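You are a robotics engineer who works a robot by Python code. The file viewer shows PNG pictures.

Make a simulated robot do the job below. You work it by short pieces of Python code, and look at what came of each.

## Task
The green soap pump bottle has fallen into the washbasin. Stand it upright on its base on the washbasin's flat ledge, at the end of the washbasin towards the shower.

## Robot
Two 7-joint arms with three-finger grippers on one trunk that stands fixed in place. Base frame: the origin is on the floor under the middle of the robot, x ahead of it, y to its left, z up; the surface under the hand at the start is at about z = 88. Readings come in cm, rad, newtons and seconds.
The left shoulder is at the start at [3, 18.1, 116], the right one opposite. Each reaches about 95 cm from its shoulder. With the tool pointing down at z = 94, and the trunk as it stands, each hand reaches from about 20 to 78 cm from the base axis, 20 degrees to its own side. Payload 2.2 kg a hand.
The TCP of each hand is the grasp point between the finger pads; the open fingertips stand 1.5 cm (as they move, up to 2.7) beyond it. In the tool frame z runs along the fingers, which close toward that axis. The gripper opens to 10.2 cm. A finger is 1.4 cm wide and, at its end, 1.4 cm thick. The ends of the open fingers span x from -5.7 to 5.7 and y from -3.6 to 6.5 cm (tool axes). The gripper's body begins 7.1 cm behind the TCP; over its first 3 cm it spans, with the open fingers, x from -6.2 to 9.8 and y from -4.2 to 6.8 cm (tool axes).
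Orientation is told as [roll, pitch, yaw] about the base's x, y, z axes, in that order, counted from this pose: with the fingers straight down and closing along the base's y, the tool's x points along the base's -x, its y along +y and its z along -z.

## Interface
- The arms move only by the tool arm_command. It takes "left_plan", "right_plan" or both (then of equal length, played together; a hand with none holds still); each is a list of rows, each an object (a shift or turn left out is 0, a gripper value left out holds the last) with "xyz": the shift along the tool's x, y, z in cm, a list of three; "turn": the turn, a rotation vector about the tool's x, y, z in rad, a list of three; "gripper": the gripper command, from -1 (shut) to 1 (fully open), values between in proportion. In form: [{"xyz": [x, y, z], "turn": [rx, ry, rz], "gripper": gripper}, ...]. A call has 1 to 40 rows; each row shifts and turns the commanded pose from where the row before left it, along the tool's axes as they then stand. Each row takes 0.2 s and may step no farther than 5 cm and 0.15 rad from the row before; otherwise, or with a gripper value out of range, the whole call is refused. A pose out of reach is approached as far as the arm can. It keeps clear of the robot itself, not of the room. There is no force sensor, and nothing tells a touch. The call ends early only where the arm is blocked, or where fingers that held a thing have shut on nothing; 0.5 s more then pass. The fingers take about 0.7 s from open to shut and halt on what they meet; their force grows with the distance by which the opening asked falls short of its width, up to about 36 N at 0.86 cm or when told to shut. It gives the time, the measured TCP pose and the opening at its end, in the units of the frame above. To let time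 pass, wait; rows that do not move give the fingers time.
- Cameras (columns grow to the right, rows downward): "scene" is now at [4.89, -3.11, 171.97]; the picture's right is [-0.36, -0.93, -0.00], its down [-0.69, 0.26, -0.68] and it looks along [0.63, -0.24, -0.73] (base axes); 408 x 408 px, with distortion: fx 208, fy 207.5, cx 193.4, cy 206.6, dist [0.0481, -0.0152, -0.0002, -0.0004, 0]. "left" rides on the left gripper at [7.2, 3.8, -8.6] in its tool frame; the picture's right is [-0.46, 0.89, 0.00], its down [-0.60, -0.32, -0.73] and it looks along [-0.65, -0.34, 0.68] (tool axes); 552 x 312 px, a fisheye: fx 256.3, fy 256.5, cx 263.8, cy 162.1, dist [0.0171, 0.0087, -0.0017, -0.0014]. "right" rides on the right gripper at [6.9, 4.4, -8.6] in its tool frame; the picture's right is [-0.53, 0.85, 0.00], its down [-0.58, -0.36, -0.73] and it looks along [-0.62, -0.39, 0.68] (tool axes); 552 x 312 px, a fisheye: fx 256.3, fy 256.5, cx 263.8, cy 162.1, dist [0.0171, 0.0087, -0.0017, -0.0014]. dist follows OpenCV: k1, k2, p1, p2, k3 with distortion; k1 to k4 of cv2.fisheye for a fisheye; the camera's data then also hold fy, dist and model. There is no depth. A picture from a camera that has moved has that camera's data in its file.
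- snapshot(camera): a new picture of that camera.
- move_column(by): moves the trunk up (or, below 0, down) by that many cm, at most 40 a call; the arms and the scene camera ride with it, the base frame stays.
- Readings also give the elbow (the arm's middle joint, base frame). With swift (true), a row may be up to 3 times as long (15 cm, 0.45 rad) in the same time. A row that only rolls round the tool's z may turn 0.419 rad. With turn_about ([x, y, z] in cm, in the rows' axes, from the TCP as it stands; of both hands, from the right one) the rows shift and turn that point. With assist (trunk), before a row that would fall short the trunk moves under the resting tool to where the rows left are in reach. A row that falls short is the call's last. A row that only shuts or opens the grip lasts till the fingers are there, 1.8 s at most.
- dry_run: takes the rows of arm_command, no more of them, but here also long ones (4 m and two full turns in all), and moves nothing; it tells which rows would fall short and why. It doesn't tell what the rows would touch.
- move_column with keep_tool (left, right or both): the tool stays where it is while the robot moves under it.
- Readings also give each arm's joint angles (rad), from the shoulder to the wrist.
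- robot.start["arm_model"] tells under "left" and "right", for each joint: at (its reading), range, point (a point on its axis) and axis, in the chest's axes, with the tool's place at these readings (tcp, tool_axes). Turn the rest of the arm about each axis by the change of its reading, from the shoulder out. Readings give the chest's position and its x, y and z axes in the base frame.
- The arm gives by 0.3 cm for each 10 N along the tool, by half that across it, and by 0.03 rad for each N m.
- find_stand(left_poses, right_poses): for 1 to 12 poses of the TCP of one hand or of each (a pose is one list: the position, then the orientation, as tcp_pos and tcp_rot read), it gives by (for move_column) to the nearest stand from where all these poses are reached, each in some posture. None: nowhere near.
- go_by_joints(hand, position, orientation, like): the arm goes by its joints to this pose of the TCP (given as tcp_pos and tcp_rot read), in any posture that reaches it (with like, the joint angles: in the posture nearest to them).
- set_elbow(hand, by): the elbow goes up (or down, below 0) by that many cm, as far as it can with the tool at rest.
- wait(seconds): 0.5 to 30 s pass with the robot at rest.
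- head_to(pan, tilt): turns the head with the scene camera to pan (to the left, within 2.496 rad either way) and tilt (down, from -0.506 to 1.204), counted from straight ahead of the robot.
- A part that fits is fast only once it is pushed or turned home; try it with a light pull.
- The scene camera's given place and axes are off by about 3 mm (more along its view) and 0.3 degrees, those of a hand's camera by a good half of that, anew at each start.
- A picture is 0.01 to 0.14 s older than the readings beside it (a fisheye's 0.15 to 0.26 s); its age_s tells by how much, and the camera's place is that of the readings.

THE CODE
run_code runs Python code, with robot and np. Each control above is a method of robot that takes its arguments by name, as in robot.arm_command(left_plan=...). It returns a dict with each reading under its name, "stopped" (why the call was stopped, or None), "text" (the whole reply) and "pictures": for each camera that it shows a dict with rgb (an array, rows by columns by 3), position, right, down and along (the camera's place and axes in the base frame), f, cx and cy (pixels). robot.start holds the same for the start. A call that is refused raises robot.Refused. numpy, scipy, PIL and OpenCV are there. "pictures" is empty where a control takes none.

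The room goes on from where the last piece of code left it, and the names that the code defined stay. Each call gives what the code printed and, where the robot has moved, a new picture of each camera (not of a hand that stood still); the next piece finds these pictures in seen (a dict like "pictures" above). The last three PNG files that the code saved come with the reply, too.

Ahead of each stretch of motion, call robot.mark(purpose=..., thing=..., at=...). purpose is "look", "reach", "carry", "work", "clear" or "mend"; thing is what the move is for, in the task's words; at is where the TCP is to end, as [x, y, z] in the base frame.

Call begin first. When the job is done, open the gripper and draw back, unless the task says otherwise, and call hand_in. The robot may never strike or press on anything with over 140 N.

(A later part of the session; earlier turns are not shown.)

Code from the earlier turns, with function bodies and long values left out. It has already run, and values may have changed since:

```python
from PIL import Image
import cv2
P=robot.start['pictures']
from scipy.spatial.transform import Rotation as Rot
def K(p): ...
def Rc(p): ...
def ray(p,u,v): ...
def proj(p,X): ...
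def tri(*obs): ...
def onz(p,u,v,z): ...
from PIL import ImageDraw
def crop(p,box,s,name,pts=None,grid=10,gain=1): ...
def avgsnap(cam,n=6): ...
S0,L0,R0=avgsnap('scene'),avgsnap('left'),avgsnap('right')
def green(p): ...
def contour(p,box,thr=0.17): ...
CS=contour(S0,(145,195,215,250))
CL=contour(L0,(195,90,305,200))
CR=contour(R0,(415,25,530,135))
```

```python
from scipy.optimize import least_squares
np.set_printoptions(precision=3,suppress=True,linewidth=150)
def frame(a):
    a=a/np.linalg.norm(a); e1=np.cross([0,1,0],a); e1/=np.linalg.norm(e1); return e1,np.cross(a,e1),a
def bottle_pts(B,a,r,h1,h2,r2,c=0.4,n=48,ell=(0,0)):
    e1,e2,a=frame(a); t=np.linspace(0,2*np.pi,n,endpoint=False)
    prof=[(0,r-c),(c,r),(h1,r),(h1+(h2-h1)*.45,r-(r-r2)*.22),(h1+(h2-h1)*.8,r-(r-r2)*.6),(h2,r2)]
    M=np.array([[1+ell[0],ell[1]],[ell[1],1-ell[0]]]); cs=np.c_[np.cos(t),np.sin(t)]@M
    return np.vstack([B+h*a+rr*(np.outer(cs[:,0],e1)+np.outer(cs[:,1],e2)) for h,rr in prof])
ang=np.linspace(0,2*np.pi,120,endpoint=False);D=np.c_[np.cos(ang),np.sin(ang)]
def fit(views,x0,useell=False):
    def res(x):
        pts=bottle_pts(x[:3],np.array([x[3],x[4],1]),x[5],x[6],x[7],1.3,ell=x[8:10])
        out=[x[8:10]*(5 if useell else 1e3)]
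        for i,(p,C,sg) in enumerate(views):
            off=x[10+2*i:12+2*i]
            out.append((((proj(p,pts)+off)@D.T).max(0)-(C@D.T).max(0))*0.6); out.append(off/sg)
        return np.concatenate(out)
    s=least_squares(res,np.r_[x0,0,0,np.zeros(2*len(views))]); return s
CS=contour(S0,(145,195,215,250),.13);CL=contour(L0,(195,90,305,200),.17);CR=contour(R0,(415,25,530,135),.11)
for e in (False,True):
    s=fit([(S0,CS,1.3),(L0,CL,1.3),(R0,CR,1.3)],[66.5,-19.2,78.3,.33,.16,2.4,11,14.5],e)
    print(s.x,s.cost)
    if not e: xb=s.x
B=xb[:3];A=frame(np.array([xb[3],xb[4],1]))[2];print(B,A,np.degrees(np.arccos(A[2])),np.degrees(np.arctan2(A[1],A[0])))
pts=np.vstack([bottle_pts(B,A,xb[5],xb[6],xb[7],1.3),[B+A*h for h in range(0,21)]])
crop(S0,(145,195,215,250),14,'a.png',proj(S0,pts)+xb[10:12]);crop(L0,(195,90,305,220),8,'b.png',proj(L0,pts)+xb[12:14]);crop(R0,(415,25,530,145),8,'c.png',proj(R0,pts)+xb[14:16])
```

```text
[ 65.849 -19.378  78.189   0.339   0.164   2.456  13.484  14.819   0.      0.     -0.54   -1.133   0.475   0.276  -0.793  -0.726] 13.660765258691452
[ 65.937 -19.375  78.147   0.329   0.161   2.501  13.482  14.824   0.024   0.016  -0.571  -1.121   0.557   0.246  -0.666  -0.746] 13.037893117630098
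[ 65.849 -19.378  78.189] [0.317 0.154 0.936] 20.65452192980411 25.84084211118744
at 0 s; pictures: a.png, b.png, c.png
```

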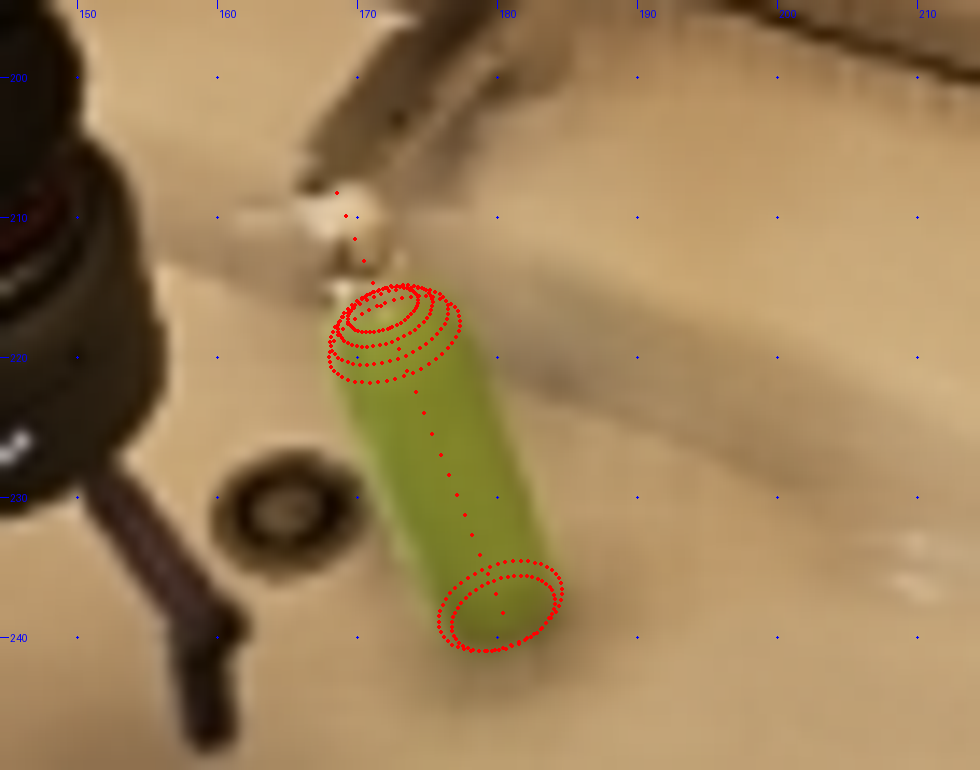

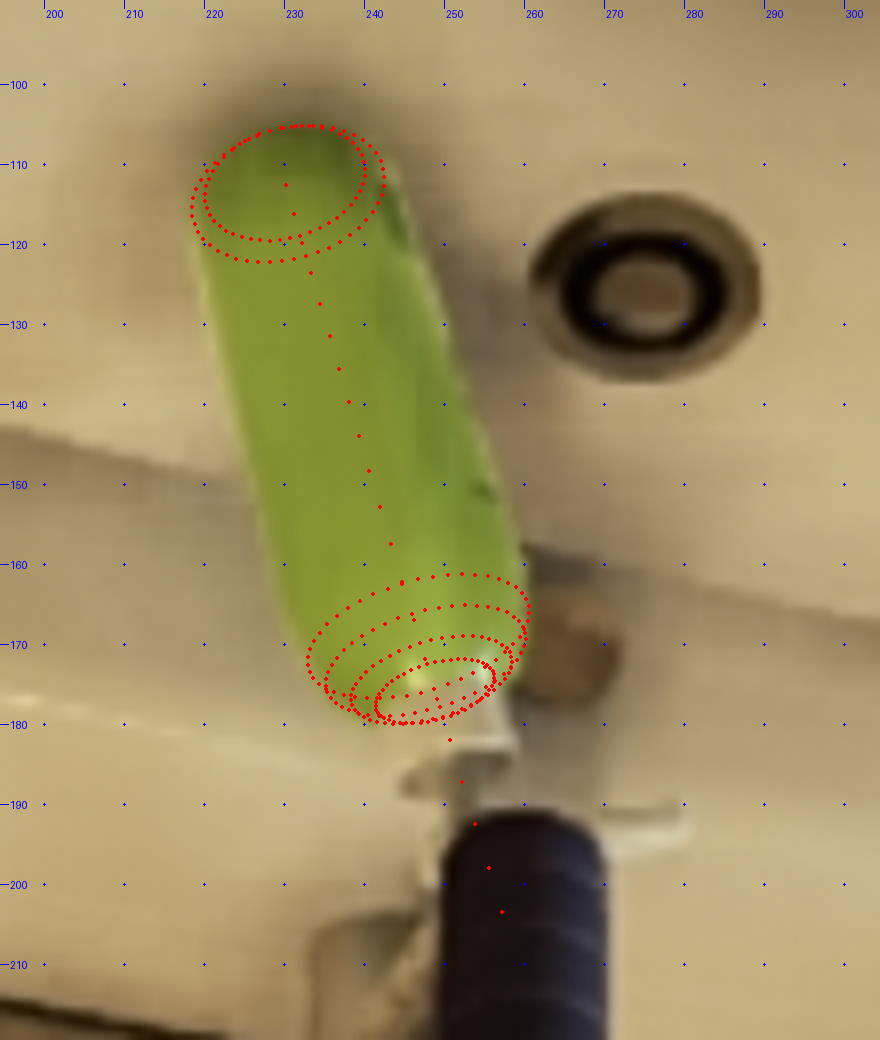

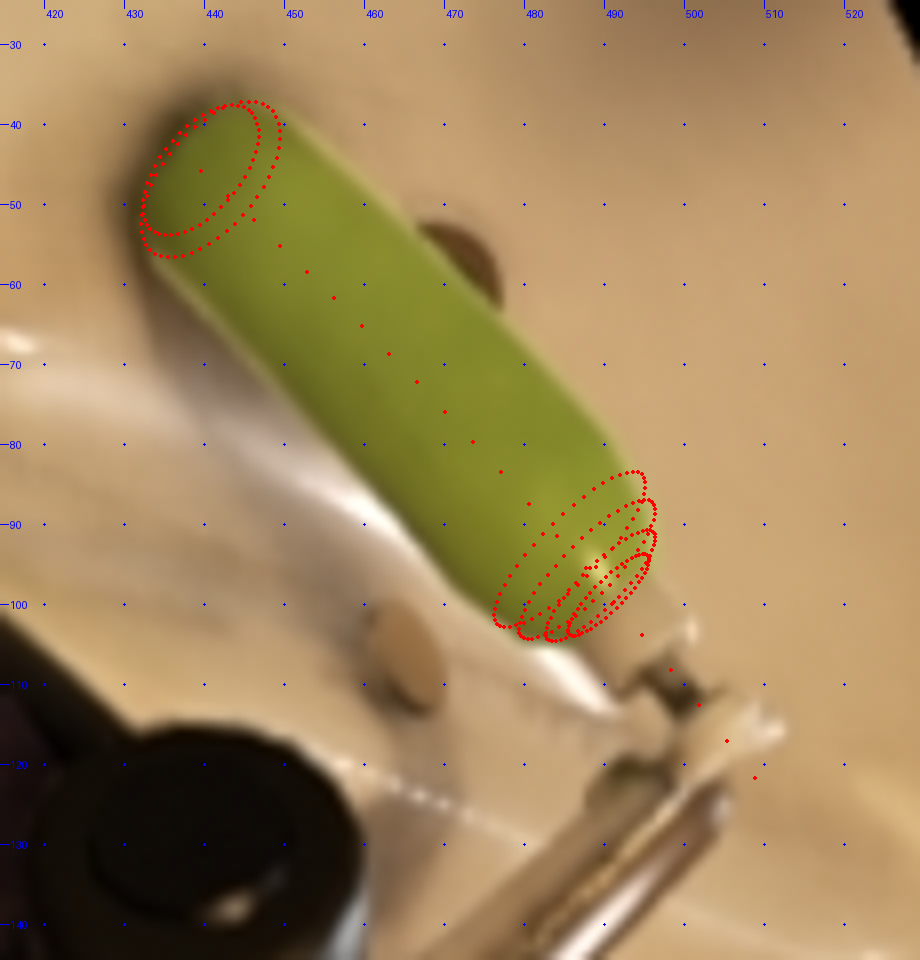

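```python
W0=np.array([90.2,-30.1,0]);tt=np.array([1,1,0])/2**.5;nn=np.array([-1,1,0])/2**.5
def wb(X): X=np.array(X,float); return np.array([(X-W0)@tt,(X-W0)@nn,X[...,2]]).T.round(1)
def onplane(p,u,v,P0,n):
    o,d=ray(p,u,v);return o+d*((P0-o)@n)/(d@n)
print('shower frame on wall (scene)')
for uv in [(800,880),(860,800),(1100,450),(1220,295),(1224,380),(1130,480)]:
    print(uv,wb(onplane(S0,uv[0]/3,uv[1]/3,W0,nn)))
print('right cam')
for uv in [(600,20),(450,190),(200,560),(70,920),(0,690),(240,330),(500,70),(570,10)]:
    print(uv,wb(onplane(R0,uv[0]/3,uv[1]/3,W0,nn)))
print('floor')
for uv in [(795,885),(775,1010),(790,960),(1130,1005),(1224,1045)]: print(uv,wb(onz(S0,uv[0]/3,uv[1]/3,0)))
print('mirror',wb(onplane(S0,298/3,370/3,W0,nn)),'socket',wb(onplane(S0,775/3,515/3,W0,nn)))
Rbase=np.diag([-1.,1,-1])
def Rtool(rpy): return Rot.from_euler('xyz',rpy).as_matrix()@Rbase
def rpyof(R): return Rot.from_matrix(R@Rbase.T).as_euler('xyz')
st=robot.start
for nm,p,uvs in [('left',L0,[(1135,255),(1240,470),(1332,432),(1130,870)]),('right',R0,[(1125,235),(1228,440),(1318,400),(1130,860)])]:
    T=np.array(st[nm+'_tcp_pos']);R=Rtool(st[nm+'_tcp_rot'])
    for u,v in uvs: print(nm,(u,v),(onplane(p,u/3-.33,v/3-.33,T,R[:,0])-T)@R)
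print('bowl edge',[tuple(wb(onz(R0,u,v,88))[:2]) for u,v in [(336,5),(333,35),(336,58),(347,73),(360,82),(480,129)]])
print('bowl edge L',[tuple(wb(onz(L0,u,v,88))[:2]) for u,v in [(86,95),(95,65),(120,45),(160,31),(200,26),(250,28)]])
print('side edge',[tuple(wb(onz(R0,u,v,88))[:2]) for u,v in [(228,5),(220,60),(212,130)]])
crop(S0,(230,60,408,408),4,'a.png',grid=20,gain=1.4)
```

```text
shower frame on wall (scene)
(800, 880) [-68.3  -0.    5.7]
(860, 800) [-69.2   0.   50.8]
(1100, 450) [-68.4  -0.  133. ]
(1220, 295) [-69.2   0.  149.1]
(1224, 380) [-73.9  -0.  142. ]
(1130, 480) [-72.7   0.  130.2]
right cam
(600, 20) [-68.9   0.    4.5]
(450, 190) [-68.8   0.   65.4]
(200, 560) [-69.3   0.  103.9]
(70, 920) [-68.5  -0.  121.9]
(0, 690) [-77.3   0.  113.5]
(240, 330) [-76.4   0.   86.6]
(500, 70) [-74.9   0.   33.4]
(570, 10) [-74.6  -0.    0.3]
floor
(795, 885) [-68.2  -0.8   0. ]
(775, 1010) [-69.2  29.9   0. ]
(790, 960) [-70.4  17.8   0. ]
(1130, 1005) [-144.    -5.7    0. ]
(1224, 1045) [-162.    -5.4    0. ]
mirror [ 49.   -0.  119.5] socket [-37.3   0.  114.6]
left (1135, 255) [-0.     5.98   1.097]
left (1240, 470) [ 0.     5.753 -3.286]
left (1332, 432) [ 0.     6.955 -3.227]
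left (1130, 870) [-0.     3.501 -7.089]
right (1125, 235) [0.    5.857 1.222]
right (1228, 440) [ 0.     5.633 -3.072]
right (1318, 400) [-0.     6.781 -3.049]
right (1130, 860) [-0.     3.437 -7.031]
bowl edge [(np.float64(-36.1), np.float64(25.6)), (np.float64(-35.1), np.float64(21.5)), (np.float64(-33.4), np.float64(18.3)), (np.float64(-30.8), np.float64(16.5)), (np.float64(-28.2), np.float64(15.6)), (np.float64(4.2), np.float64(15.1))]
bowl edge L [(np.float64(-34.8), np.float64(29.7)), (np.float64(-32.3), np.float64(35.7)), (np.float64(-27.9), np.float64(39.6)), (np.float64(-22.1), np.float64(42.6)), (np.float64(-16.9), np.float64(44.3)), (np.float64(-10.8), np.float64(45.6))]
side edge [(np.float64(-49.5), np.float64(22.2)), (np.float64(-49.4), np.float64(14.1)), (np.float64(-49.2), np.float64(0.8))]
at 0 s; pictures: a.png
```

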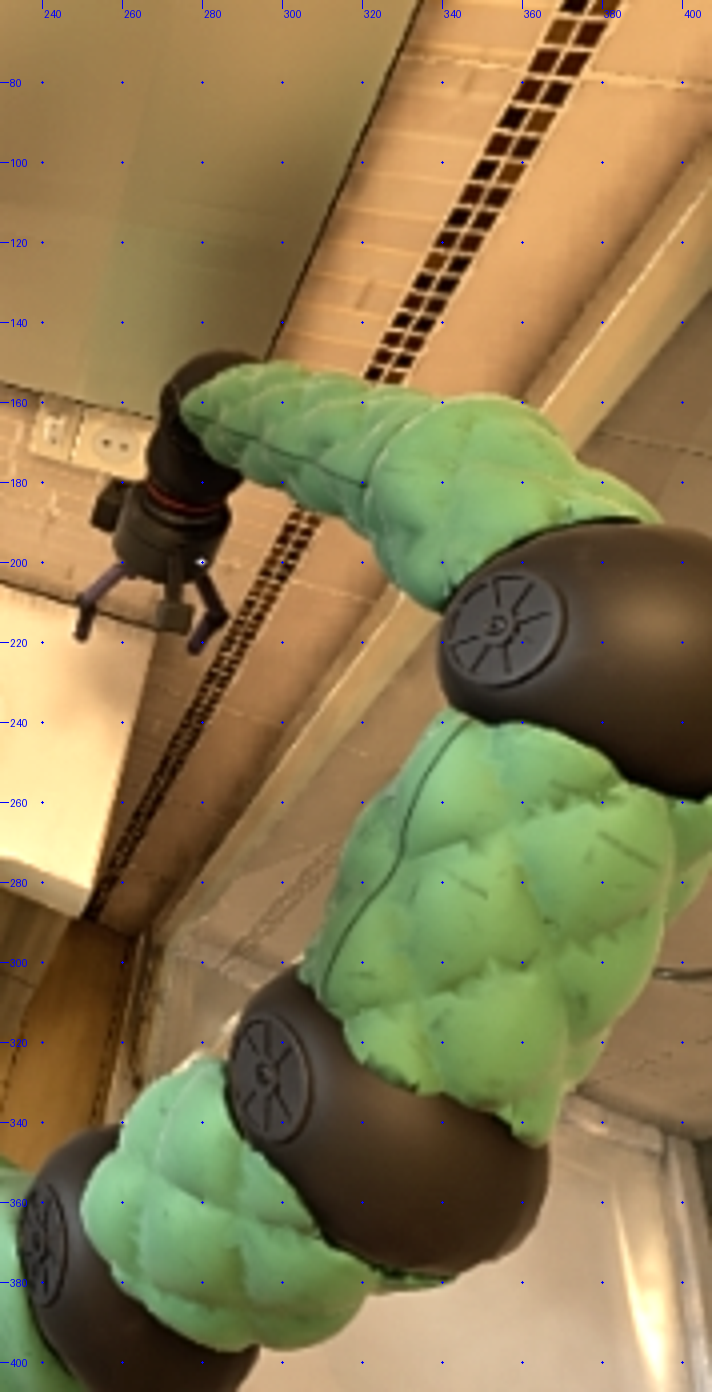

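```python
AM=st['arm_model']
def fk(q,hand='right',rd=st):
    m=AM[hand];Cp=np.array(rd['chest position']);Cx=np.array(rd['chest axes']).T
    R=np.eye(3);t=np.zeros(3);pts=[]
    for i in range(7):
        p=np.array(m['point'][i]);a=np.array(m['axis'][i]);a/=np.linalg.norm(a)
        pts.append(R@p+t)
        Ri=Rot.from_rotvec(a*(q[i]-m['at'][i])).as_matrix()
        t=t+R@(p-Ri@p);R=R@Ri
    pts.append(R@np.array(m['tcp'])+t)
    return np.array(pts)@Cx.T+Cp, Cx@R@np.array(m['tool_axes']).T
q0=np.array(st['right_joint angles']);print(fk(q0))
rng=np.array(AM['right']['range'])
def ik(T,R,q,w=.3,rd=st):
    def res(x):
        p,Rr=fk(x,rd=rd);return np.r_[p[-1]-T,30*Rot.from_matrix(Rr@R.T).as_rotvec(),w*(x-q)]
    s=least_squares(res,np.clip(q,rng[:,0]+.011,rng[:,1]-.011),bounds=(rng[:,0]+.01,rng[:,1]-.01));return s.x,np.linalg.norm(s.fun[:6])
def graspR(A,az,phi,upaz):
    # approach heading az, tool tilted phi down from the bottle's normal plane; bottle 'up' at azimuth upaz of the tool
    h=np.array([np.cos(az),np.sin(az),0.]);d=h-np.array([0,0,1])*(h@A)/A[2];d/=np.linalg.norm(d)
    z=d*np.cos(phi)-A*np.sin(phi);x=A*np.cos(phi)+d*np.sin(phi);y=np.cross(z,x)
    return np.c_[x,y,z]@Rot.from_rotvec([0,0,-upaz]).as_matrix()
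rad=np.radians
T0=np.array(st['right_tcp_pos']);Rs=Rtool(st['right_tcp_rot'])
Z=np.array([0,0,1.])
for az in (0,15,26):
  for up in (60,120,300,0):
    Rg=graspR(A,rad(az),rad(12),rad(up));Tg=B+8.5*A
    q,e=ik(Tg,Rg,q0);p,_=fk(q)
    print(az,up,'turn',round(np.linalg.norm(Rot.from_matrix(Rg@Rs.T).as_rotvec()),2),q,round(e,2),'cam',wb(Tg+Rg@[6.9,4.4,-8.6]),'wrist',wb(p[5]),'elbow',wb(p[3]))
for az in (-15,-30,-45):
  for up in (120,300):
    Rp=graspR(Z,rad(az),rad(12),rad(up));Tp=np.array([49.7,-48,96.5])
    q,e=ik(Tp,Rp,q0);p,_=fk(q);print(az,up,q,round(e,2));print(wb(p).tolist())
```

```text
(array([[  2.958, -12.387, 100.274],
       [  2.96 , -18.13 , 116.016],
       [  4.183, -25.093, 133.344],
       [ 11.745, -34.411, 148.211],
       [ 22.274, -39.254, 146.653],
       [ 42.406, -45.902, 136.492],
       [ 42.418, -45.9  , 129.492],
       [ 42.447, -45.904, 113.642]]), array([[-1.   ,  0.   ,  0.002],
       [ 0.   ,  1.   , -0.   ],
       [-0.002, -0.   , -1.   ]]))
0 60 turn 2.13 [ 0.119  0.649  0.794  1.333  0.153 -0.722  1.465] 0.01 cam [-6.  30.2 96.1] wrist [-20.2  38.2  97.8] elbow [-37.6  43.1 127.5]
0 120 turn 1.35 [ 0.119  0.669  0.754  1.363  0.151 -0.732  0.42 ] 0.01 cam [-6.2 35.1 89.6] wrist [-20.2  38.2  97.8] elbow [-37.4  42.9 127.6]
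0 300 turn 2.36 [ 0.113  0.315  1.648  0.499 -2.852  0.415  0.27 ] 0.29 cam [-17.4  23.3  91.4] wrist [-19.9  38.3  97.9] elbow [-41.4  51.6 121.9]
0 0 turn 3.02 [ 0.119  0.627  0.839  1.298  0.155 -0.71   2.509] 0.02 cam [-11.6  24.3  97. ] wrist [-20.2  38.2  97.8] elbow [-37.8  43.5 127.3]
15 60 turn 1.97 [ 0.218  0.75   0.512  1.503 -0.338 -0.599  1.752] 0.01 cam [-7.6 29.3 96.6] wrist [-23.4  33.7  98.4] elbow [-39.7  39.8 128.5]
15 120 turn 1.22 [ 0.218  0.716  0.581  1.455 -0.345 -0.586  0.713] 0.01 cam [-8.9 34.6 90.5] wrist [-23.4  33.7  98.4] elbow [-39.9  40.2 128.3]
15 300 turn 2.51 [ 0.219  0.54   0.946  1.173 -0.403 -0.5   -2.361] 0.02 cam [-17.1  20.5  90.9] wrist [-23.4  33.7  98.4] elbow [-41.   42.9 126.9]
15 0 turn 2.86 [ 0.219  0.706  0.601  1.44   2.792  0.583 -0.33 ] 0.03 cam [-11.7  22.2  96.8] wrist [-23.4  33.7  98.3] elbow [-39.9  40.4 128.2]
26 60 turn 1.86 [ 0.28   0.379  1.412  0.62   1.797  0.384 -0.455] 0.03 cam [-8.7 28.5 96.9] wrist [-25.   30.   98.5] elbow [-43.5  46.8 122.7]
26 120 turn 1.15 [ 0.28   0.835  0.335  1.548 -0.787 -0.54   1.023] 0.02 cam [-10.8  33.8  91.1] wrist [-25.   30.1  98.5] elbow [-41.   38.1 128.3]
26 300 turn 2.63 [ 0.28   0.591  0.845  1.175 -0.937 -0.469 -1.947] 0.01 cam [-16.5  18.5  90.5] wrist [-25.   30.1  98.5] elbow [-42.1  41.2 126.7]
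26 0 turn 2.74 [0.28  0.599 0.828 1.189 2.21  0.472 0.14 ] 0.02 cam [-11.6  20.8  96.6] wrist [-25.   30.1  98.5] elbow [-42.   41.1 126.7]
-15 120 [ 0.833  0.244  0.725  1.826 -0.564 -1.164  0.891] 0.01
[[-49.2, 74.2, 100.3], [-53.2, 70.2, 116.0], [-57.7, 61.4, 131.9], [-59.8, 42.6, 134.5], [-57.7, 37.7, 124.1], [-52.5, 35.3, 101.3], [-49.0, 29.4, 99.8], [-41.3, 16.0, 96.5]]
-15 300 [ 0.833 -0.     1.113  1.562 -0.597 -1.064 -2.177] 0.02
[[-49.2, 74.2, 100.3], [-53.2, 70.2, 116.0], [-57.8, 65.6, 133.6], [-59.2, 46.6, 133.5], [-57.4, 40.5, 123.7], [-52.5, 35.3, 101.3], [-49.0, 29.4, 99.8], [-41.3, 16.0, 96.5]]
-30 120 [ 0.69   0.114  0.975  1.715 -0.14  -1.208  0.792] 0.01
[[-49.2, 74.2, 100.3], [-53.2, 70.2, 116.0], [-57.5, 63.6, 133.0], [-56.5, 44.5, 134.0], [-53.4, 39.7, 123.8], [-47.1, 37.6, 101.3], [-45.3, 30.9, 99.8], [-41.3, 16.0, 96.5]]
-30 300 [ 0.506 -0.371  1.648  1.231 -2.852  0.9    0.568] 5.87
[[-49.2, 74.2, 100.3], [-53.2, 70.2, 116.0], [-59.5, 72.3, 133.5], [-54.3, 54.0, 132.0], [-49.8, 46.6, 124.2], [-41.1, 38.1, 104.1], [-40.4, 31.4, 102.1], [-38.9, 16.3, 97.6]]
-45 120 [ 0.534  0.102  1.079  1.616  0.285 -1.281  0.707] 0.01
[[-49.2, 74.2, 100.3], [-53.2, 70.2, 116.0], [-57.2, 63.8, 133.2], [-53.0, 45.2, 133.3], [-48.8, 40.5, 123.4], [-41.3, 38.3, 101.3], [-41.3, 31.5, 99.8], [-41.3, 16.0, 96.5]]
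-45 300 [ 0.53   0.179  0.96   1.696 -2.852  1.319  0.716] 0.12
[[-49.2, 74.2, 100.3], [-53.2, 70.2, 116.0], [-56.8, 62.5, 132.7], [-52.7, 43.9, 133.6], [-48.5, 39.6, 123.6], [-41.2, 38.3, 101.3], [-41.2, 31.5, 99.8], [-41.2, 16.0, 96.5]]
at 0 s; pictures: none, as the robot has not moved
```

```python
from scipy.spatial.transform import Slerp
from math import comb
def pose(rd): return np.array(rd['right_tcp_pos']),Rtool(rd['right_tcp_rot'])
def rows(T,R,ps):
    out=[]
    for T1,R1 in ps:
        out.append({'xyz':(R.T@(T1-T)).tolist(),'turn':Rot.from_matrix(R.T@R1).as_rotvec().tolist()});T,R=T1,R1
    return out
def bez(cp,s): n=len(cp)-1; return sum(comb(n,i)*s**i*(1-s)**(n-i)*np.array(c,float) for i,c in enumerate(cp))
def slerp(Ra,Rb,s): return Ra@Rot.from_rotvec(s*Rot.from_matrix(Ra.T@Rb).as_rotvec()).as_matrix()
def ease(t): t=np.clip(t,0,1); return t*t*(3-2*t)
side=np.array([np.cos(rad(210)),np.sin(rad(210)),0])   # towards the single finger
HG=7.5
Rg=graspR(A,rad(12),rad(12),rad(120));Tg=B+HG*A-Rg@(1.2*side)
Tpre=Tg-8.5*Rg[:,2]
N=16
path=[(bez([T0,T0+[4,9,-4],Tpre-7*Rg[:,2]+[0,-1,1],Tpre],ease(i/N)),slerp(Rs,Rg,ease(i/N))) for i in range(1,N+1)]
rw=rows(T0,Rs,path)
print(Tg,Tpre,max(np.linalg.norm(r['xyz']) for r in rw),max(np.linalg.norm(r['turn']) for r in rw))
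lowf=np.array([np.cos(rad(-30)),np.sin(rad(-30)),0])
q=q0
for T,R in path+[(Tg,Rg)]:
    q,e=ik(T,R,q);p,_=fk(q);print(wb(T),'lowtip',wb(T+R@(6.5*lowf+[0,0,1.5])),'single',wb(T+R@(6.5*side+[0,0,1.5])),'cam',wb(T+R@[8.5,5,-9]),'elb',wb(p[3]),q.round(2))
Rp=graspR(Z,rad(-42),rad(12),rad(120));Tp=np.array([49.7,-48,95.5])
print(robot.dry_run(right_plan=rows(T0,Rs,path+[(Tg,Rg),(Tg+[-8,-3,14],graspR(Z,rad(0),rad(12),rad(120))),(Tp+[0,0,4],Rp),(Tp,Rp),(Tp-9*Rp[:,2],Rp)]))['text'])
```

```text
[ 67.948 -17.062  85.112] [ 60.872 -18.414  89.623] 4.52492845407908 0.11636087292168262
[-44.5  22.4 113.2] lowtip [-50.8  24.1 111.6] single [-42.9  16.1 111.7] cam [-47.   31.9 122.1] elb [-58.3  52.  148. ] [ 0.45  0.08  0.19  1.62 -0.34  1.11 -0.31]
[-43.6  22.7 112.7] lowtip [-49.8  24.6 110.9] single [-42.1  16.4 111.3] cam [-46.2  32.4 121.6] elb [-58.4  52.2 148.1] [ 0.45  0.07  0.2   1.64 -0.31  1.07 -0.29]
[-42.1  23.3 111.9] lowtip [-48.1  25.3 109.8] single [-40.7  16.9 110.7] cam [-44.7  33.1 120.5] elb [-58.4  52.5 148.1] [ 0.44  0.06  0.21  1.67 -0.28  1.01 -0.26]
[-40.   24.  110.7] lowtip [-45.7  26.3 108.2] single [-38.8  17.5 109.6] cam [-42.7  34.1 119. ] elb [-58.3  52.7 148.1] [ 0.43  0.04  0.24  1.71 -0.23  0.92 -0.22]
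[-37.3  24.9 109. ] lowtip [-42.7  27.5 106. ] single [-36.4  18.4 108.1] cam [-40.2  35.3 116.9] elb [-58.1  52.7 148. ] [ 0.41  0.03  0.28  1.76 -0.18  0.79 -0.18]
[-34.2  25.9 106.9] lowtip [-39.2  28.7 103.4] single [-33.7  19.3 106.2] cam [-37.1  36.7 114.3] elb [-57.5  52.3 147.6] [ 0.39  0.02  0.33  1.81 -0.11  0.64 -0.13]
[-30.8  27.  104.4] lowtip [-35.3  30.  100.4] single [-30.6  20.3 103.9] cam [-33.7  38.  111.4] elb [-56.6  51.5 146.9] [ 0.36  0.03  0.38  1.85 -0.03  0.46 -0.11]
[-27.3  27.9 101.7] lowtip [-31.2  31.1  97.3] single [-27.5  21.3 101.3] cam [-30.1  39.3 108.2] elb [-55.2  50.2 145.7] [ 0.33  0.05  0.46  1.87  0.12  0.27 -0.17]
[-23.9  28.7  99. ] lowtip [-27.1  32.   94.2] single [-24.5  22.1  98.8] cam [-26.5  40.4 105. ] elb [-53.7  50.4 142.7] [ 0.3  -0.06  0.8   1.7   0.47  0.15 -0.42]
[-20.7  29.3  96.5] lowtip [-23.3  32.7  91.4] single [-21.7  22.7  96.3] cam [-23.1  41.2 102. ] elb [-52.7  53.2 137.6] [ 0.27 -0.28  1.32  1.35  0.76  0.14 -0.62]
[-18.1  29.6  94.3] lowtip [-19.9  33.   88.9] single [-19.4  23.1  94.1] cam [-20.2  41.8  99.4] elb [-51.6  55.2 133.1] [ 0.25 -0.38  1.65  1.08  1.15  0.13 -0.92]
[-15.9  29.7  92.5] lowtip [-17.2  33.1  86.9] single [-17.6  23.2  92.3] cam [-17.7  42.   97.2] elb [-50.1  54.  131.8] [ 0.24 -0.28  1.65  1.06  2.23  0.17 -1.94]
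[-14.3  29.5  91.2] lowtip [-15.1  32.9  85.5] single [-16.3  23.1  91. ] cam [-15.9  42.   95.6] elb [-48.9  53.1 130.5] [ 0.23 -0.19  1.65  1.03  2.59  0.27 -2.25]
[-13.3  29.3  90.3] lowtip [-13.6  32.6  84.5] single [-15.4  23.   90. ] cam [-14.6  41.9  94.5] elb [-47.9  52.5 129.4] [ 0.22 -0.12  1.65  1.    2.71  0.35 -2.33]
[-12.7  29.1  89.8] lowtip [-12.8  32.4  84. ] single [-14.9  22.8  89.5] cam [-13.9  41.7  93.9] elb [-47.4  52.1 128.7] [ 0.22 -0.08  1.65  0.98  2.76  0.4  -2.35]
[-12.5  29.   89.6] lowtip [-12.5  32.3  83.8] single [-14.8  22.8  89.3] cam [-13.6  41.7  93.7] elb [-47.2  52.  128.4] [ 0.22 -0.06  1.65  0.97  2.77  0.42 -2.36]
[-6.5 25.  85.1] lowtip [-6.5 28.2 79.3] single [-8.8 18.7 84.8] cam [-7.7 37.6 89.2] elb [-42.   48.5 123.1] [ 0.19  0.35  1.47  0.7   2.8   0.38 -2.37]
right hand would fall short: row 18, 19, 20, 21 (row 18: joint 3, 5 at its end (1 is at the shoulder); short by 8.3 cm and 0.209 rad; another posture of the arm reaches the last pose; with assist the robot looks for a place from which the rows are in reach)
at 0 s; pictures: scene
```

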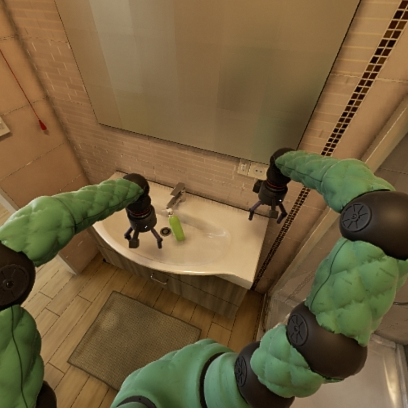

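```python
pts=[]
for z in (76,77,78):
    c=onz(L0,275-.4,125.6-.3,z);r=np.linalg.norm(onz(L0,289.5,125.6,z)-onz(L0,260.5,125.6,z))/2
    print(z,c,wb(c),r);pts+=list(proj(R0,c+r*np.c_[D,np.zeros(120)])+xb[14:16])
crop(R0,(445,35,495,85),14,'a.png',pts)
Rg=graspR(A,rad(6),rad(12),rad(120));HG=7.7;Tg=B+HG*A-Rg@(1.2*side);Tpre=Tg-8.5*Rg[:,2]
qg,e=ik(Tg,Rg,np.array([.15,.67,.6,1.45,0,-.7,.5]),w=.1);qp,e2=ik(Tpre,Rg,qg,w=.1);print(qg,qp,e,e2)
N=18;path=[]
d0=T0-fk(q0)[0][-1]
for i in range(1,N+1):
    s=ease(i/N);q=q0+(qp-q0)*s
    q[4]=q0[4]*(1-ease(s/.4))+qp[4]*ease((s-.75)/.25)
    p,R=fk(q);R=Rot.from_matrix(R).as_matrix();path.append((p[-1]+d0*(1-s),R))
    T=p[-1];print(wb(T),'lowtip',wb(T+R@(6.5*lowf+[0,0,1.5])),'single',wb(T+R@(6.5*side+[0,0,1.5])),'up',wb(T+R@[0,6.5,1.5]),'cam',wb(T+R@[8.5,5,-9]),'elb',wb(p[3]))
path[-1]=(Tpre,Rg)
rw=rows(T0,Rs,path)
print(Tg,Tpre,max(np.linalg.norm(r['xyz']) for r in rw),max(np.linalg.norm(r['turn']) for r in rw))
print(wb(B),wb(B+19*A))
print(robot.dry_run(right_plan=rows(T0,Rs,path+[(Tg,Rg),(Tg+[-8,-3,14],graspR(Z,rad(0),rad(12),rad(120))),(Tp+[0,0,4],Rp),(Tp,Rp),(Tp-9*Rp[:,2],Rp)]))['text'])
```

```text
76 [ 74.69 -13.64  76.  ] [ 0.7 22.6 76. ] 3.184576109939908
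77 [ 73.95 -13.31  77.  ] [ 0.4 23.4 77. ] 3.110759553549584
78 [ 73.22 -12.99  78.  ] [ 0.1 24.1 78. ] 3.0413812651491092
[ 0.147  0.733  0.634  1.451 -0.012 -0.71   0.51 ] [ 0.149  0.495  0.705  1.723 -0.013 -0.815  0.508] 2.6144231441343194e-05 0.00016874090477953256
[-44.5  22.4 113.3] lowtip [-50.8  24.1 111.7] single [-42.9  16.1 111.9] up [-39.9  27.  111.8] cam [-47.1  32.  122.2] elb [-58.4  52.3 148.1]
[-43.3  22.  112.3] lowtip [-49.5  23.7 110.6] single [-41.7  15.7 111. ] up [-38.6  26.5 110.8] cam [-45.9  31.8 121. ] elb [-58.1  51.8 147.8]
[-41.2  21.5 110.8] lowtip [-47.3  23.3 108.7] single [-39.6  15.1 109.7] up [-36.3  25.9 109.4] cam [-44.   31.6 119.1] elb [-57.5  51.  147.4]
[-38.1  21.2 109. ] lowtip [-43.9  23.3 106.4] single [-36.7  14.8 108.1] up [-33.   25.4 107.9] cam [-41.1  31.6 116.9] elb [-56.8  50.1 146.8]
[-34.4  21.2 106.9] lowtip [-39.8  23.6 103.8] single [-33.4  14.6 106.3] up [-28.9  24.9 106.4] cam [-37.3  31.8 114.5] elb [-55.8  49.1 146. ]
[-30.5  21.3 104.9] lowtip [-35.3  24.1 101.2] single [-30.1  14.6 104.3] up [-24.6  24.5 104.9] cam [-33.2  32.1 112.1] elb [-54.7  48.  145.1]
[-27.   21.3 102.7] lowtip [-31.1  24.6  98.6] single [-27.2  14.7 102.1] up [-20.9  23.9 103.3] cam [-29.3  32.5 109.7] elb [-53.4  46.9 144. ]
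[-24.2  21.4 100.4] lowtip [-27.8  24.8  96. ] single [-24.9  14.7 100. ] up [-18.   23.5 101.2] cam [-26.   32.9 106.9] elb [-52.   46.  142.8]
[-21.8  21.6  98.1] lowtip [-24.9  25.2  93.4] single [-22.8  15.   97.9] up [-15.4  23.4  99.2] cam [-23.2  33.5 104.1] elb [-50.5  45.1 141.6]
[-19.5  22.2  96.1] lowtip [-22.2  25.7  91.1] single [-20.9  15.7  96. ] up [-13.2  23.7  97.5] cam [-20.6  34.4 101.6] elb [-49.   44.4 140.3]
[-17.5  23.1  94.3] lowtip [-19.7  26.6  89.1] single [-19.3  16.7  94.4] up [-11.2  24.3  96.2] cam [-18.3  35.4  99.4] elb [-47.5  43.9 138.9]
[-15.9  24.2  92.9] lowtip [-17.5  27.6  87.4] single [-17.9  17.9  93. ] up [-9.6 25.2 95.1] cam [-16.4  36.7  97.6] elb [-46.1  43.5 137.6]
[-14.5  25.4  91.8] lowtip [-15.7  28.8  86.1] single [-16.9  19.2  91.9] up [-8.4 26.2 94.3] cam [-14.8  38.   96.1] elb [-44.8  43.3 136.4]
[-13.5  26.7  90.9] lowtip [-14.2  29.9  85.2] single [-16.   20.5  91. ] up [-7.5 27.3 93.8] cam [-13.6  39.4  95. ] elb [-43.6  43.2 135.3]
[-12.7  27.8  90.4] lowtip [-13.   31.   84.5] single [-15.4  21.7  90.4] up [-6.9 28.4 93.5] cam [-12.8  40.6  94.2] elb [-42.7  43.2 134.4]
[-12.2  28.8  90. ] lowtip [-12.3  31.9  84.1] single [-15.   22.7  90. ] up [-6.5 29.2 93.4] cam [-12.2  41.6  93.7] elb [-42.   43.2 133.7]
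[-11.9  29.4  89.8] lowtip [-11.8  32.5  83.9] single [-14.8  23.3  89.7] up [-6.3 29.8 93.3] cam [-11.9  42.2  93.4] elb [-41.5  43.2 133.3]
[-11.9  29.6  89.7] lowtip [-11.7  32.7  83.8] single [-14.7  23.6  89.6] up [-6.3 30.  93.3] cam [-11.8  42.4  93.3] elb [-41.4  43.2 133.1]
[ 68.121 -17.014  85.259] [ 60.889 -17.561  89.691] 4.387414683068438 0.14128390377113847
[-9.6 24.8 78.2] [-3.3 22.6 96. ]
every row is in reach
at 0 s; pictures: scene, a.png
```

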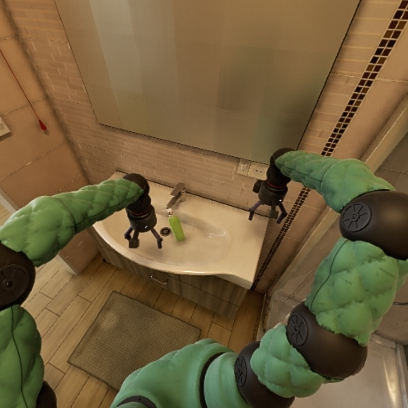

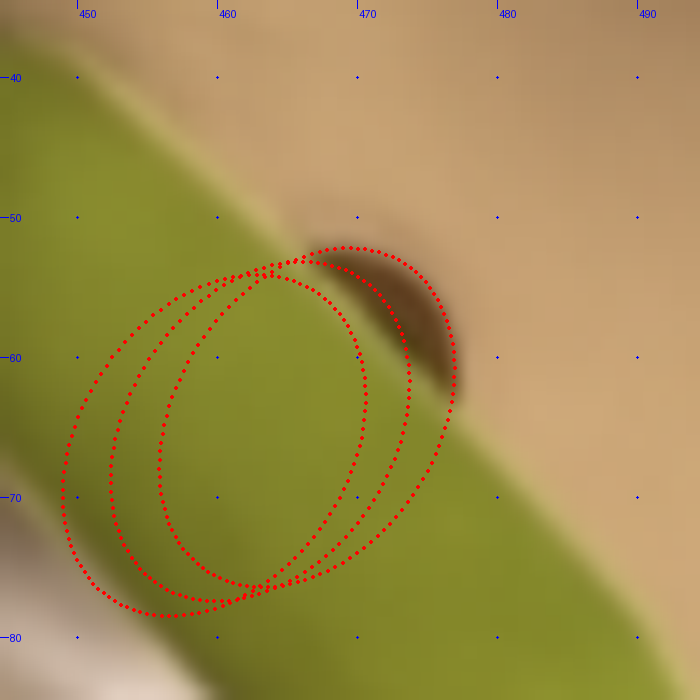

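```python
N=18;path=[]
for i in range(1,N+1):
    s=ease(i/N);q=q0+(qp-q0)*s
    q[4]=q0[4]*(1-ease(s/.4))+qp[4]*ease((s-.75)/.25)
    T=bez([T0,T0+[5,9,-6],Tpre-6*Rg[:,2]+[0,-3,1],Tpre],s)
    sol=least_squares(lambda x:np.r_[fk(np.r_[x,q[4:]])[0][-1]-T,.3*(x-q[:4])],q[:4])
    p,R=fk(np.r_[sol.x,q[4:]]);R=Rot.from_matrix(R).as_matrix();path.append((T,R))
path[-1]=(Tpre,Rg)
rw=rows(T0,Rs,path)
m1,m2=max(np.linalg.norm(r['xyz']) for r in rw),max(np.linalg.norm(r['turn']) for r in rw);print(m1,m2)
for T,R in path[::2]: print(wb(T),'lowtip',wb(T+R@(6.5*lowf+[0,0,1.5])),'cam',wb(T+R@[8.5,5,-9]))
tx=robot.dry_run(right_plan=rows(T0,Rs,path+[(Tg,Rg),(Tg+[-8,-3,14],graspR(Z,rad(0),rad(12),rad(120))),(Tp+[0,0,4],Rp),(Tp,Rp),(Tp-9*Rp[:,2],Rp)]))['text'];print(tx)
if 'every row is in reach' in tx and m1<5 and m2<.15:
    robot.mark(purpose='reach',thing='green soap pump bottle',at=Tg.tolist())
    rd=robot.arm_command(right_plan=rw);print(rd['text'])
```

```text
3.998883036976479 0.14593006430885108
[-44.6  22.3 113.1] lowtip [-50.8  24.  111.6] cam [-47.1  31.9 122.1]
[-42.5  22.9 111.9] lowtip [-48.6  24.8 109.8] cam [-45.2  33.1 120.1]
[-38.6  24.1 109.2] lowtip [-43.9  26.7 106.1] cam [-41.1  34.8 116.7]
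[-33.1  25.7 105.4] lowtip [-37.1  29.3 101.4] cam [-34.7  36.9 112.5]
[-26.9  27.4 100.8] lowtip [-30.1  31.1  96.3] cam [-28.1  39.1 107.2]
[-21.   28.8  96.4] lowtip [-23.3  32.5  91.3] cam [-22.   40.9 101.9]
[-16.3  29.6  92.9] lowtip [-17.7  33.1  87.4] cam [-16.9  42.1  97.7]
[-13.4  29.8  90.8] lowtip [-13.8  33.   85. ] cam [-13.6  42.5  94.8]
[-12.   29.6  89.8] lowtip [-11.9  32.7  83.9] cam [-12.   42.5  93.5]
every row is in reach
clock: 4.8
left_tcp_pos: [49.41, -3.31, 111.29]
left_tcp_rot: [0.003, 0.002, 0.001]
left_width: 10.02
left_joint angles: [-0.52, 0.489, 0.202, 1.552, -0.342, 1.103, 0.707]
left_elbow: [23.44, 17.1, 146.86]
right_tcp_pos: [60.69, -17.41, 89.97]
right_tcp_rot: [0.915, -0.549, -1.113]
right_width: 9.96
right_joint angles: [0.143, 0.417, 0.808, 1.677, -0.009, -0.798, 0.508]
right_elbow: [29.2, -28.09, 133.39]
right joints allow a turn about the tool's z of: [2.443, -3.491]
trunk travel left (down, up): [-24.4, 29.6]
chest position: [0.31, -0.02, 115.91]
chest axes: [[1.0, 0.0, -0.0031], [0.0, 1.0, 0.0008], [0.0031, -0.0008, 1.0]]
head pan, tilt: [-0.367, 0.822]
at 5 s; pictures: scene, right
```

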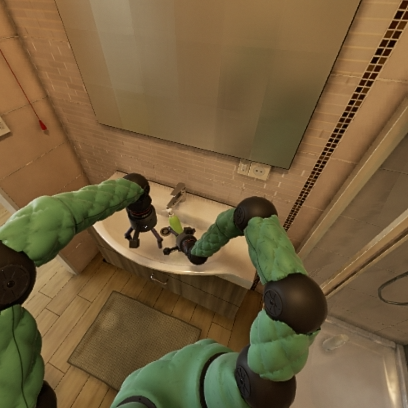

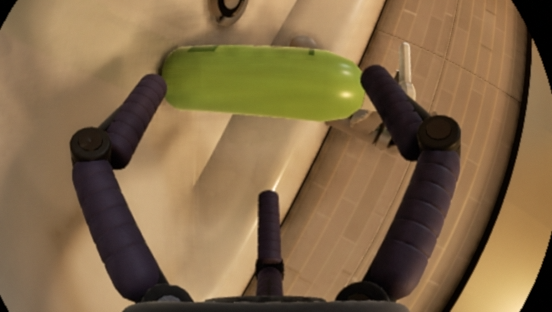

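```python
R1=avgsnap('right',4);L1=avgsnap('left',4)
rd=robot.snapshot(camera='right');print(rd['text'],R1['position'])
C1=contour(R1,(150,30,380,135),.11)
pts=np.vstack([bottle_pts(B,A,xb[5],xb[6],xb[7],1.3),[B+A*h for h in range(0,21)]])
crop(R1,(130,0,450,170),5,'a.png',np.vstack([proj(R1,pts),C1[::10]]),grid=20)
crop(R1,(130,0,450,170),5,'b.png',grid=20,gain=1.3)
crop(L1,(100,0,330,230),5,'c.png',grid=20)
```

```text
taken [52.38 -9.8  93.83]
at 5 s; pictures: a.png, b.png, c.png
```

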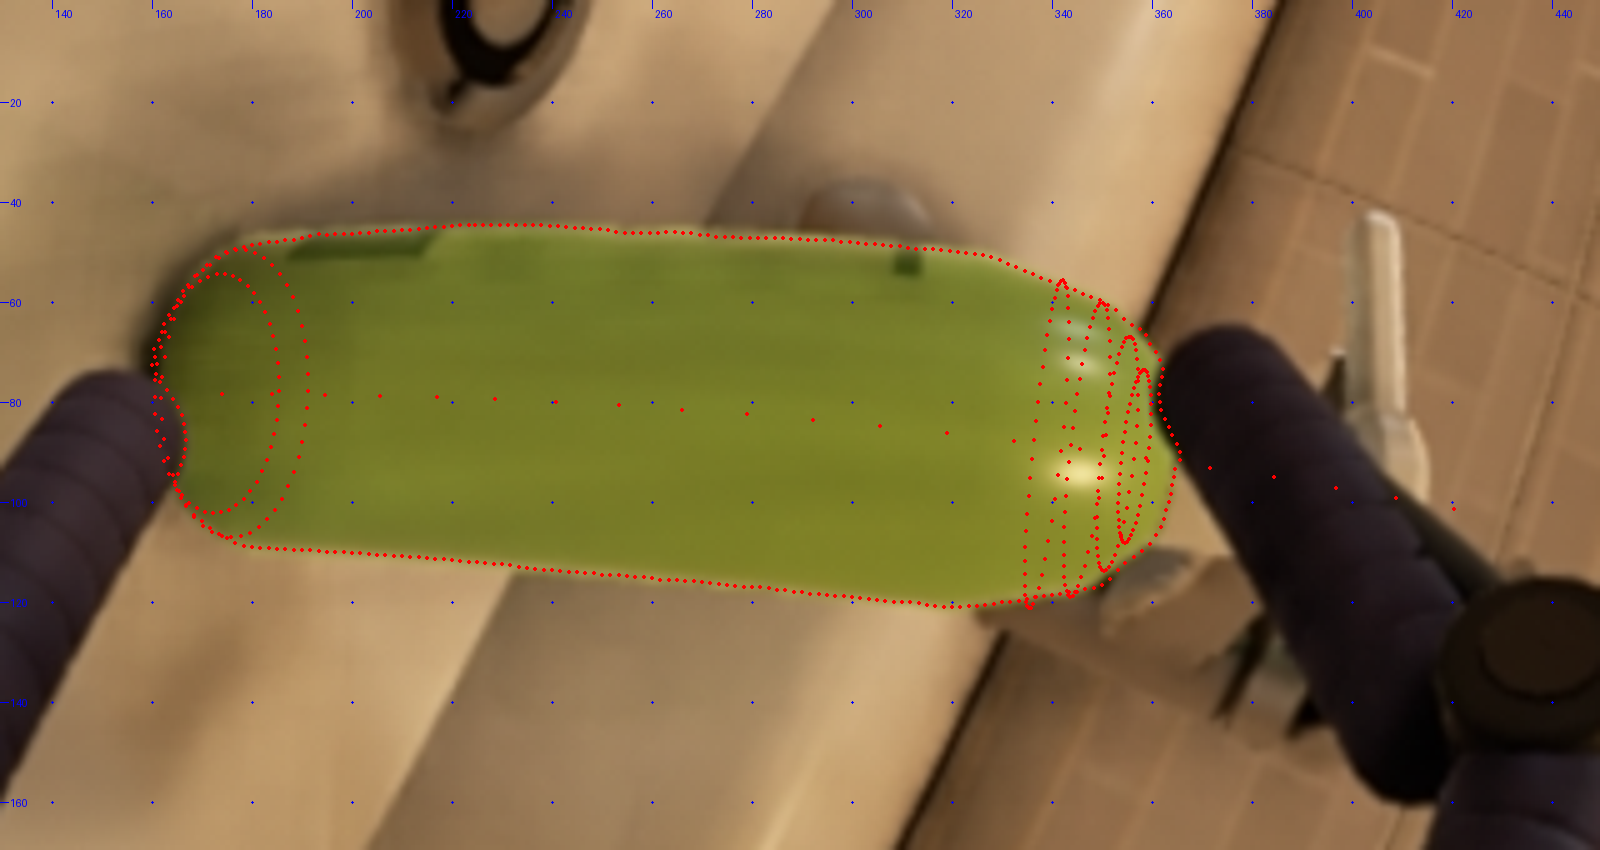

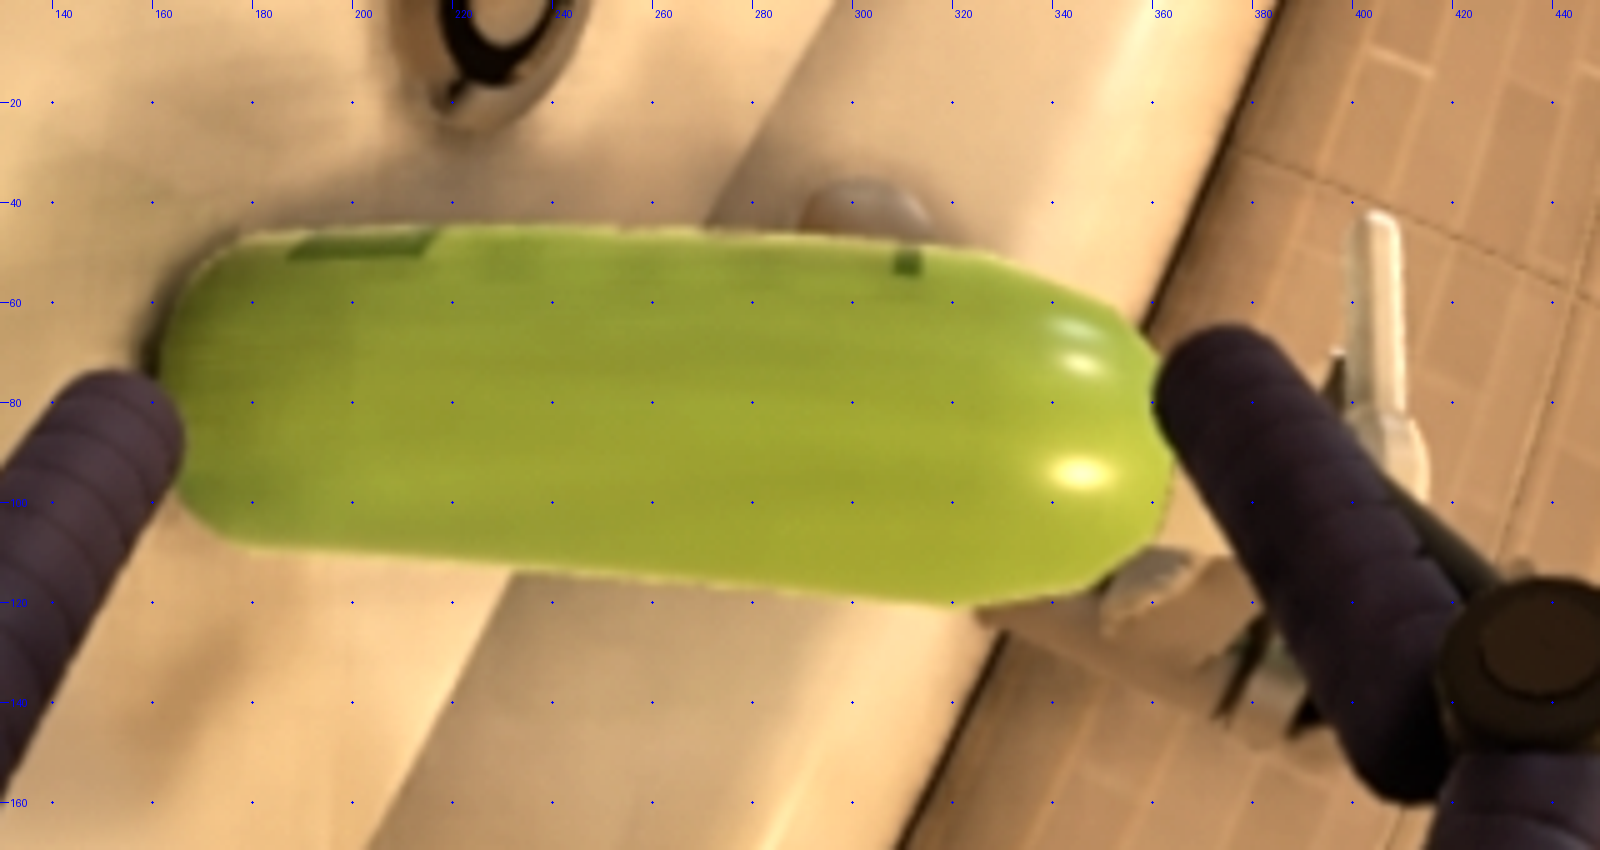

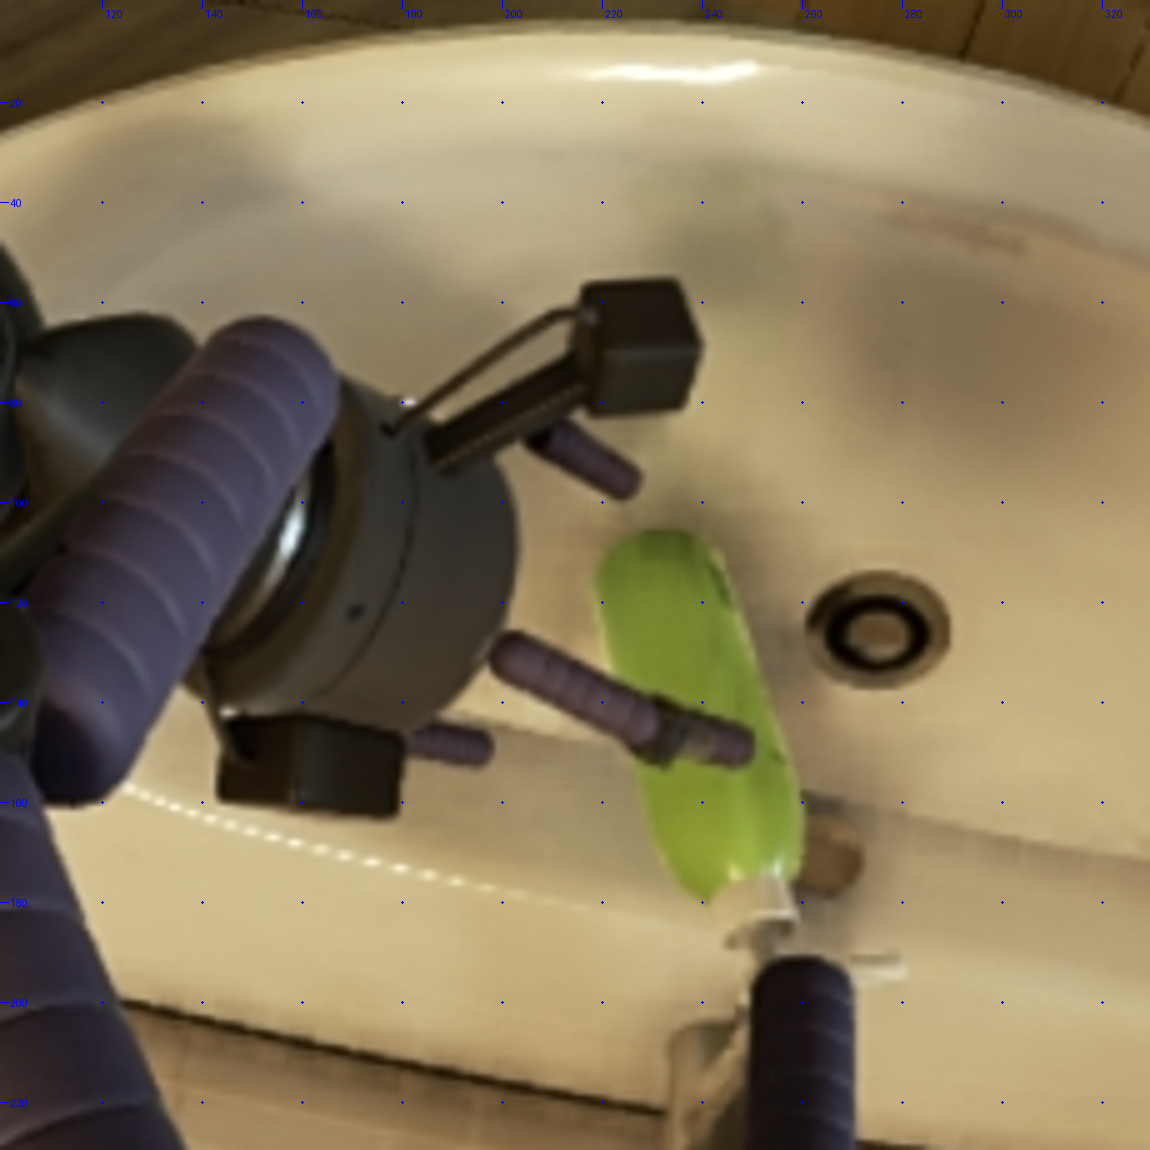

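```python
def rays(p,C):
    pt=np.array(C,float)[:,None,:]
    n=(cv2.fisheye.undistortPoints if p['model']=='fisheye' else cv2.undistortPoints)(pt,K(p),np.array(p['dist'],float))[:,0]
    d=np.c_[n,np.ones(len(n))]@Rc(p).T;return d/np.linalg.norm(d,axis=1)[:,None]
def raydist(o,d,B,a,prof,ell=(0,0)):
    e1,e2,a=frame(a);t0=(B+7*a-o)@d.T;ts=t0[:,None]+np.linspace(-9,9,241)[None]
    X=o+d[:,None,:]*ts[...,None]-B;h=X@a;u=X@e1;v=X@e2
    r=np.hypot(u*(1-ell[0])-ell[1]*v,v*(1+ell[0])-ell[1]*u)
    sd=-h
    for (h0,r0),(h1,r1) in zip(prof[:-1],prof[1:]):
        L=np.hypot(h1-h0,r1-r0);sd=np.maximum(sd,((r-r0)*(h1-h0)-(h-h0)*(r1-r0))/L)
    return sd.min(1)/t0
def mkprof(y): return [(0,y[0]-.35),(.35,y[0]),(y[2],y[1]),(y[2]+1.9,y[3]),(y[2]+3.0,y[4])]
C1f=C1[(C1[:,0]<357)&~((C1[:,0]<168)&(C1[:,1]>73)&(C1[:,1]<99))]
views=[(S0,CS[CS[:,1]>218][::8],1.3),(L0,CL[CL[:,1]<171][::14],1.2),(R0,CR[(CR[:,0]+CR[:,1])<580][::14],1.0),(R1,C1f[::20],1.2)]
def fit2(views,x0,we):
    def res(x):
        out=[x[10:12]*we]
        for i,(p,C,sg) in enumerate(views):
            off=x[12+2*i:14+2*i]
            out+=[raydist(p['position'],rays(p,C-off),x[:3],np.array([x[3],x[4],1]),mkprof(x[5:10]),x[10:12])*p['f']*.8,off/sg]
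        return np.concatenate(out)
    return least_squares(res,np.r_[x0,0,0,np.zeros(2*len(views))],loss='soft_l1',diff_step=None)
for we in (5,1e3):
    s=fit2(views,np.r_[xb[:5],2.55,2.65,12.3,2.25,1.5],we);print(s.x,s.cost)
x2=s.x;B2=x2[:3];A2=frame(np.array([x2[3],x2[4],1]))[2];print(B2,A2,B2+HG*A2-(B+HG*A))
print('nozzle tip',tri((L0,280.5,193),(R1,406,42),(R0,512,115)))
print('spout corner',tri((S0,166,208),(R1,397,69)))
```

```text
[ 65.781 -19.233  78.425   0.344   0.163   2.574   2.63   12.058   2.116   1.357   0.001   0.012  -0.504  -1.468   0.359   0.729  -1.251  -0.351
   0.258  -0.018] 16.31398333322545
[ 65.66  -19.144  78.61    0.35    0.161   2.57    2.631  11.954   2.102   1.304  -0.      0.     -0.445  -1.555   0.372   0.776  -1.916  -0.183
   0.02   -0.019] 16.841697200980523
[ 65.66  -19.144  78.61 ] [0.326 0.15  0.933] [-0.121  0.207  0.402]
nozzle tip (array([ 74.62, -13.05,  94.21]), [0.19, 0.14, 0.18])
spout corner (array([ 75.95, -15.62,  94.35]), [0.06, 0.06])
at 5 s; pictures: none, as the robot has not moved
```

```python
camT=(R0['position']-T0)@Rs;camR=Rs.T@Rc(R0)
def posecam(p):
    R=Rot.from_matrix(Rc(p)@camR.T).as_matrix();return p['position']-R@camT,R
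T1,R1t=posecam(R1);print(T1,rpyof(R1t),Rot.from_matrix(R1t.T@Rg).as_rotvec())
B=np.array([65.72,-19.19,78.5]);A=frame(np.array([.347,.162,1]))[2];HG=7.4
Rg=graspR(A,rad(6),rad(12),rad(120));Tg=B+HG*A-Rg@(1.15*side)
N=8
path=[(T1+(Tg-T1)*ease(i/N),slerp(R1t,Rg,ease(i/N))) for i in range(1,N+1)]
robot.mark(purpose='reach',thing='green soap pump bottle',at=Tg.tolist())
rd=robot.arm_command(right_plan=rows(T1,R1t,path));print(rd['text'],Tg)
```

```text
[ 60.675 -17.293  89.976] [ 0.914 -0.546 -1.111] [ 0.001 -0.003 -0.   ]
clock: 6.9
left_tcp_pos: [49.41, -3.3, 111.29]
left_tcp_rot: [0.003, 0.002, 0.001]
left_width: 10.02
left_joint angles: [-0.52, 0.487, 0.202, 1.553, -0.342, 1.101, 0.707]
left_elbow: [23.43, 16.77, 147.02]
right_tcp_pos: [68.2, -17.05, 85.2]
right_tcp_rot: [0.916, -0.549, -1.114]
right_width: 9.96
right_joint angles: [0.145, 0.67, 0.731, 1.4, -0.016, -0.698, 0.511]
right_elbow: [33.53, -27.43, 127.81]
right joints allow a turn about the tool's z of: [2.443, -3.491]
trunk travel left (down, up): [-24.4, 29.6]
chest position: [0.35, -0.02, 115.91]
chest axes: [[1.0, 0.0, -0.0034], [0.0, 1.0, 0.0007], [0.0034, -0.0007, 1.0]]
head pan, tilt: [-0.367, 0.822] [ 67.953 -16.939  85.285]
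at 7 s; pictures: scene, right
```

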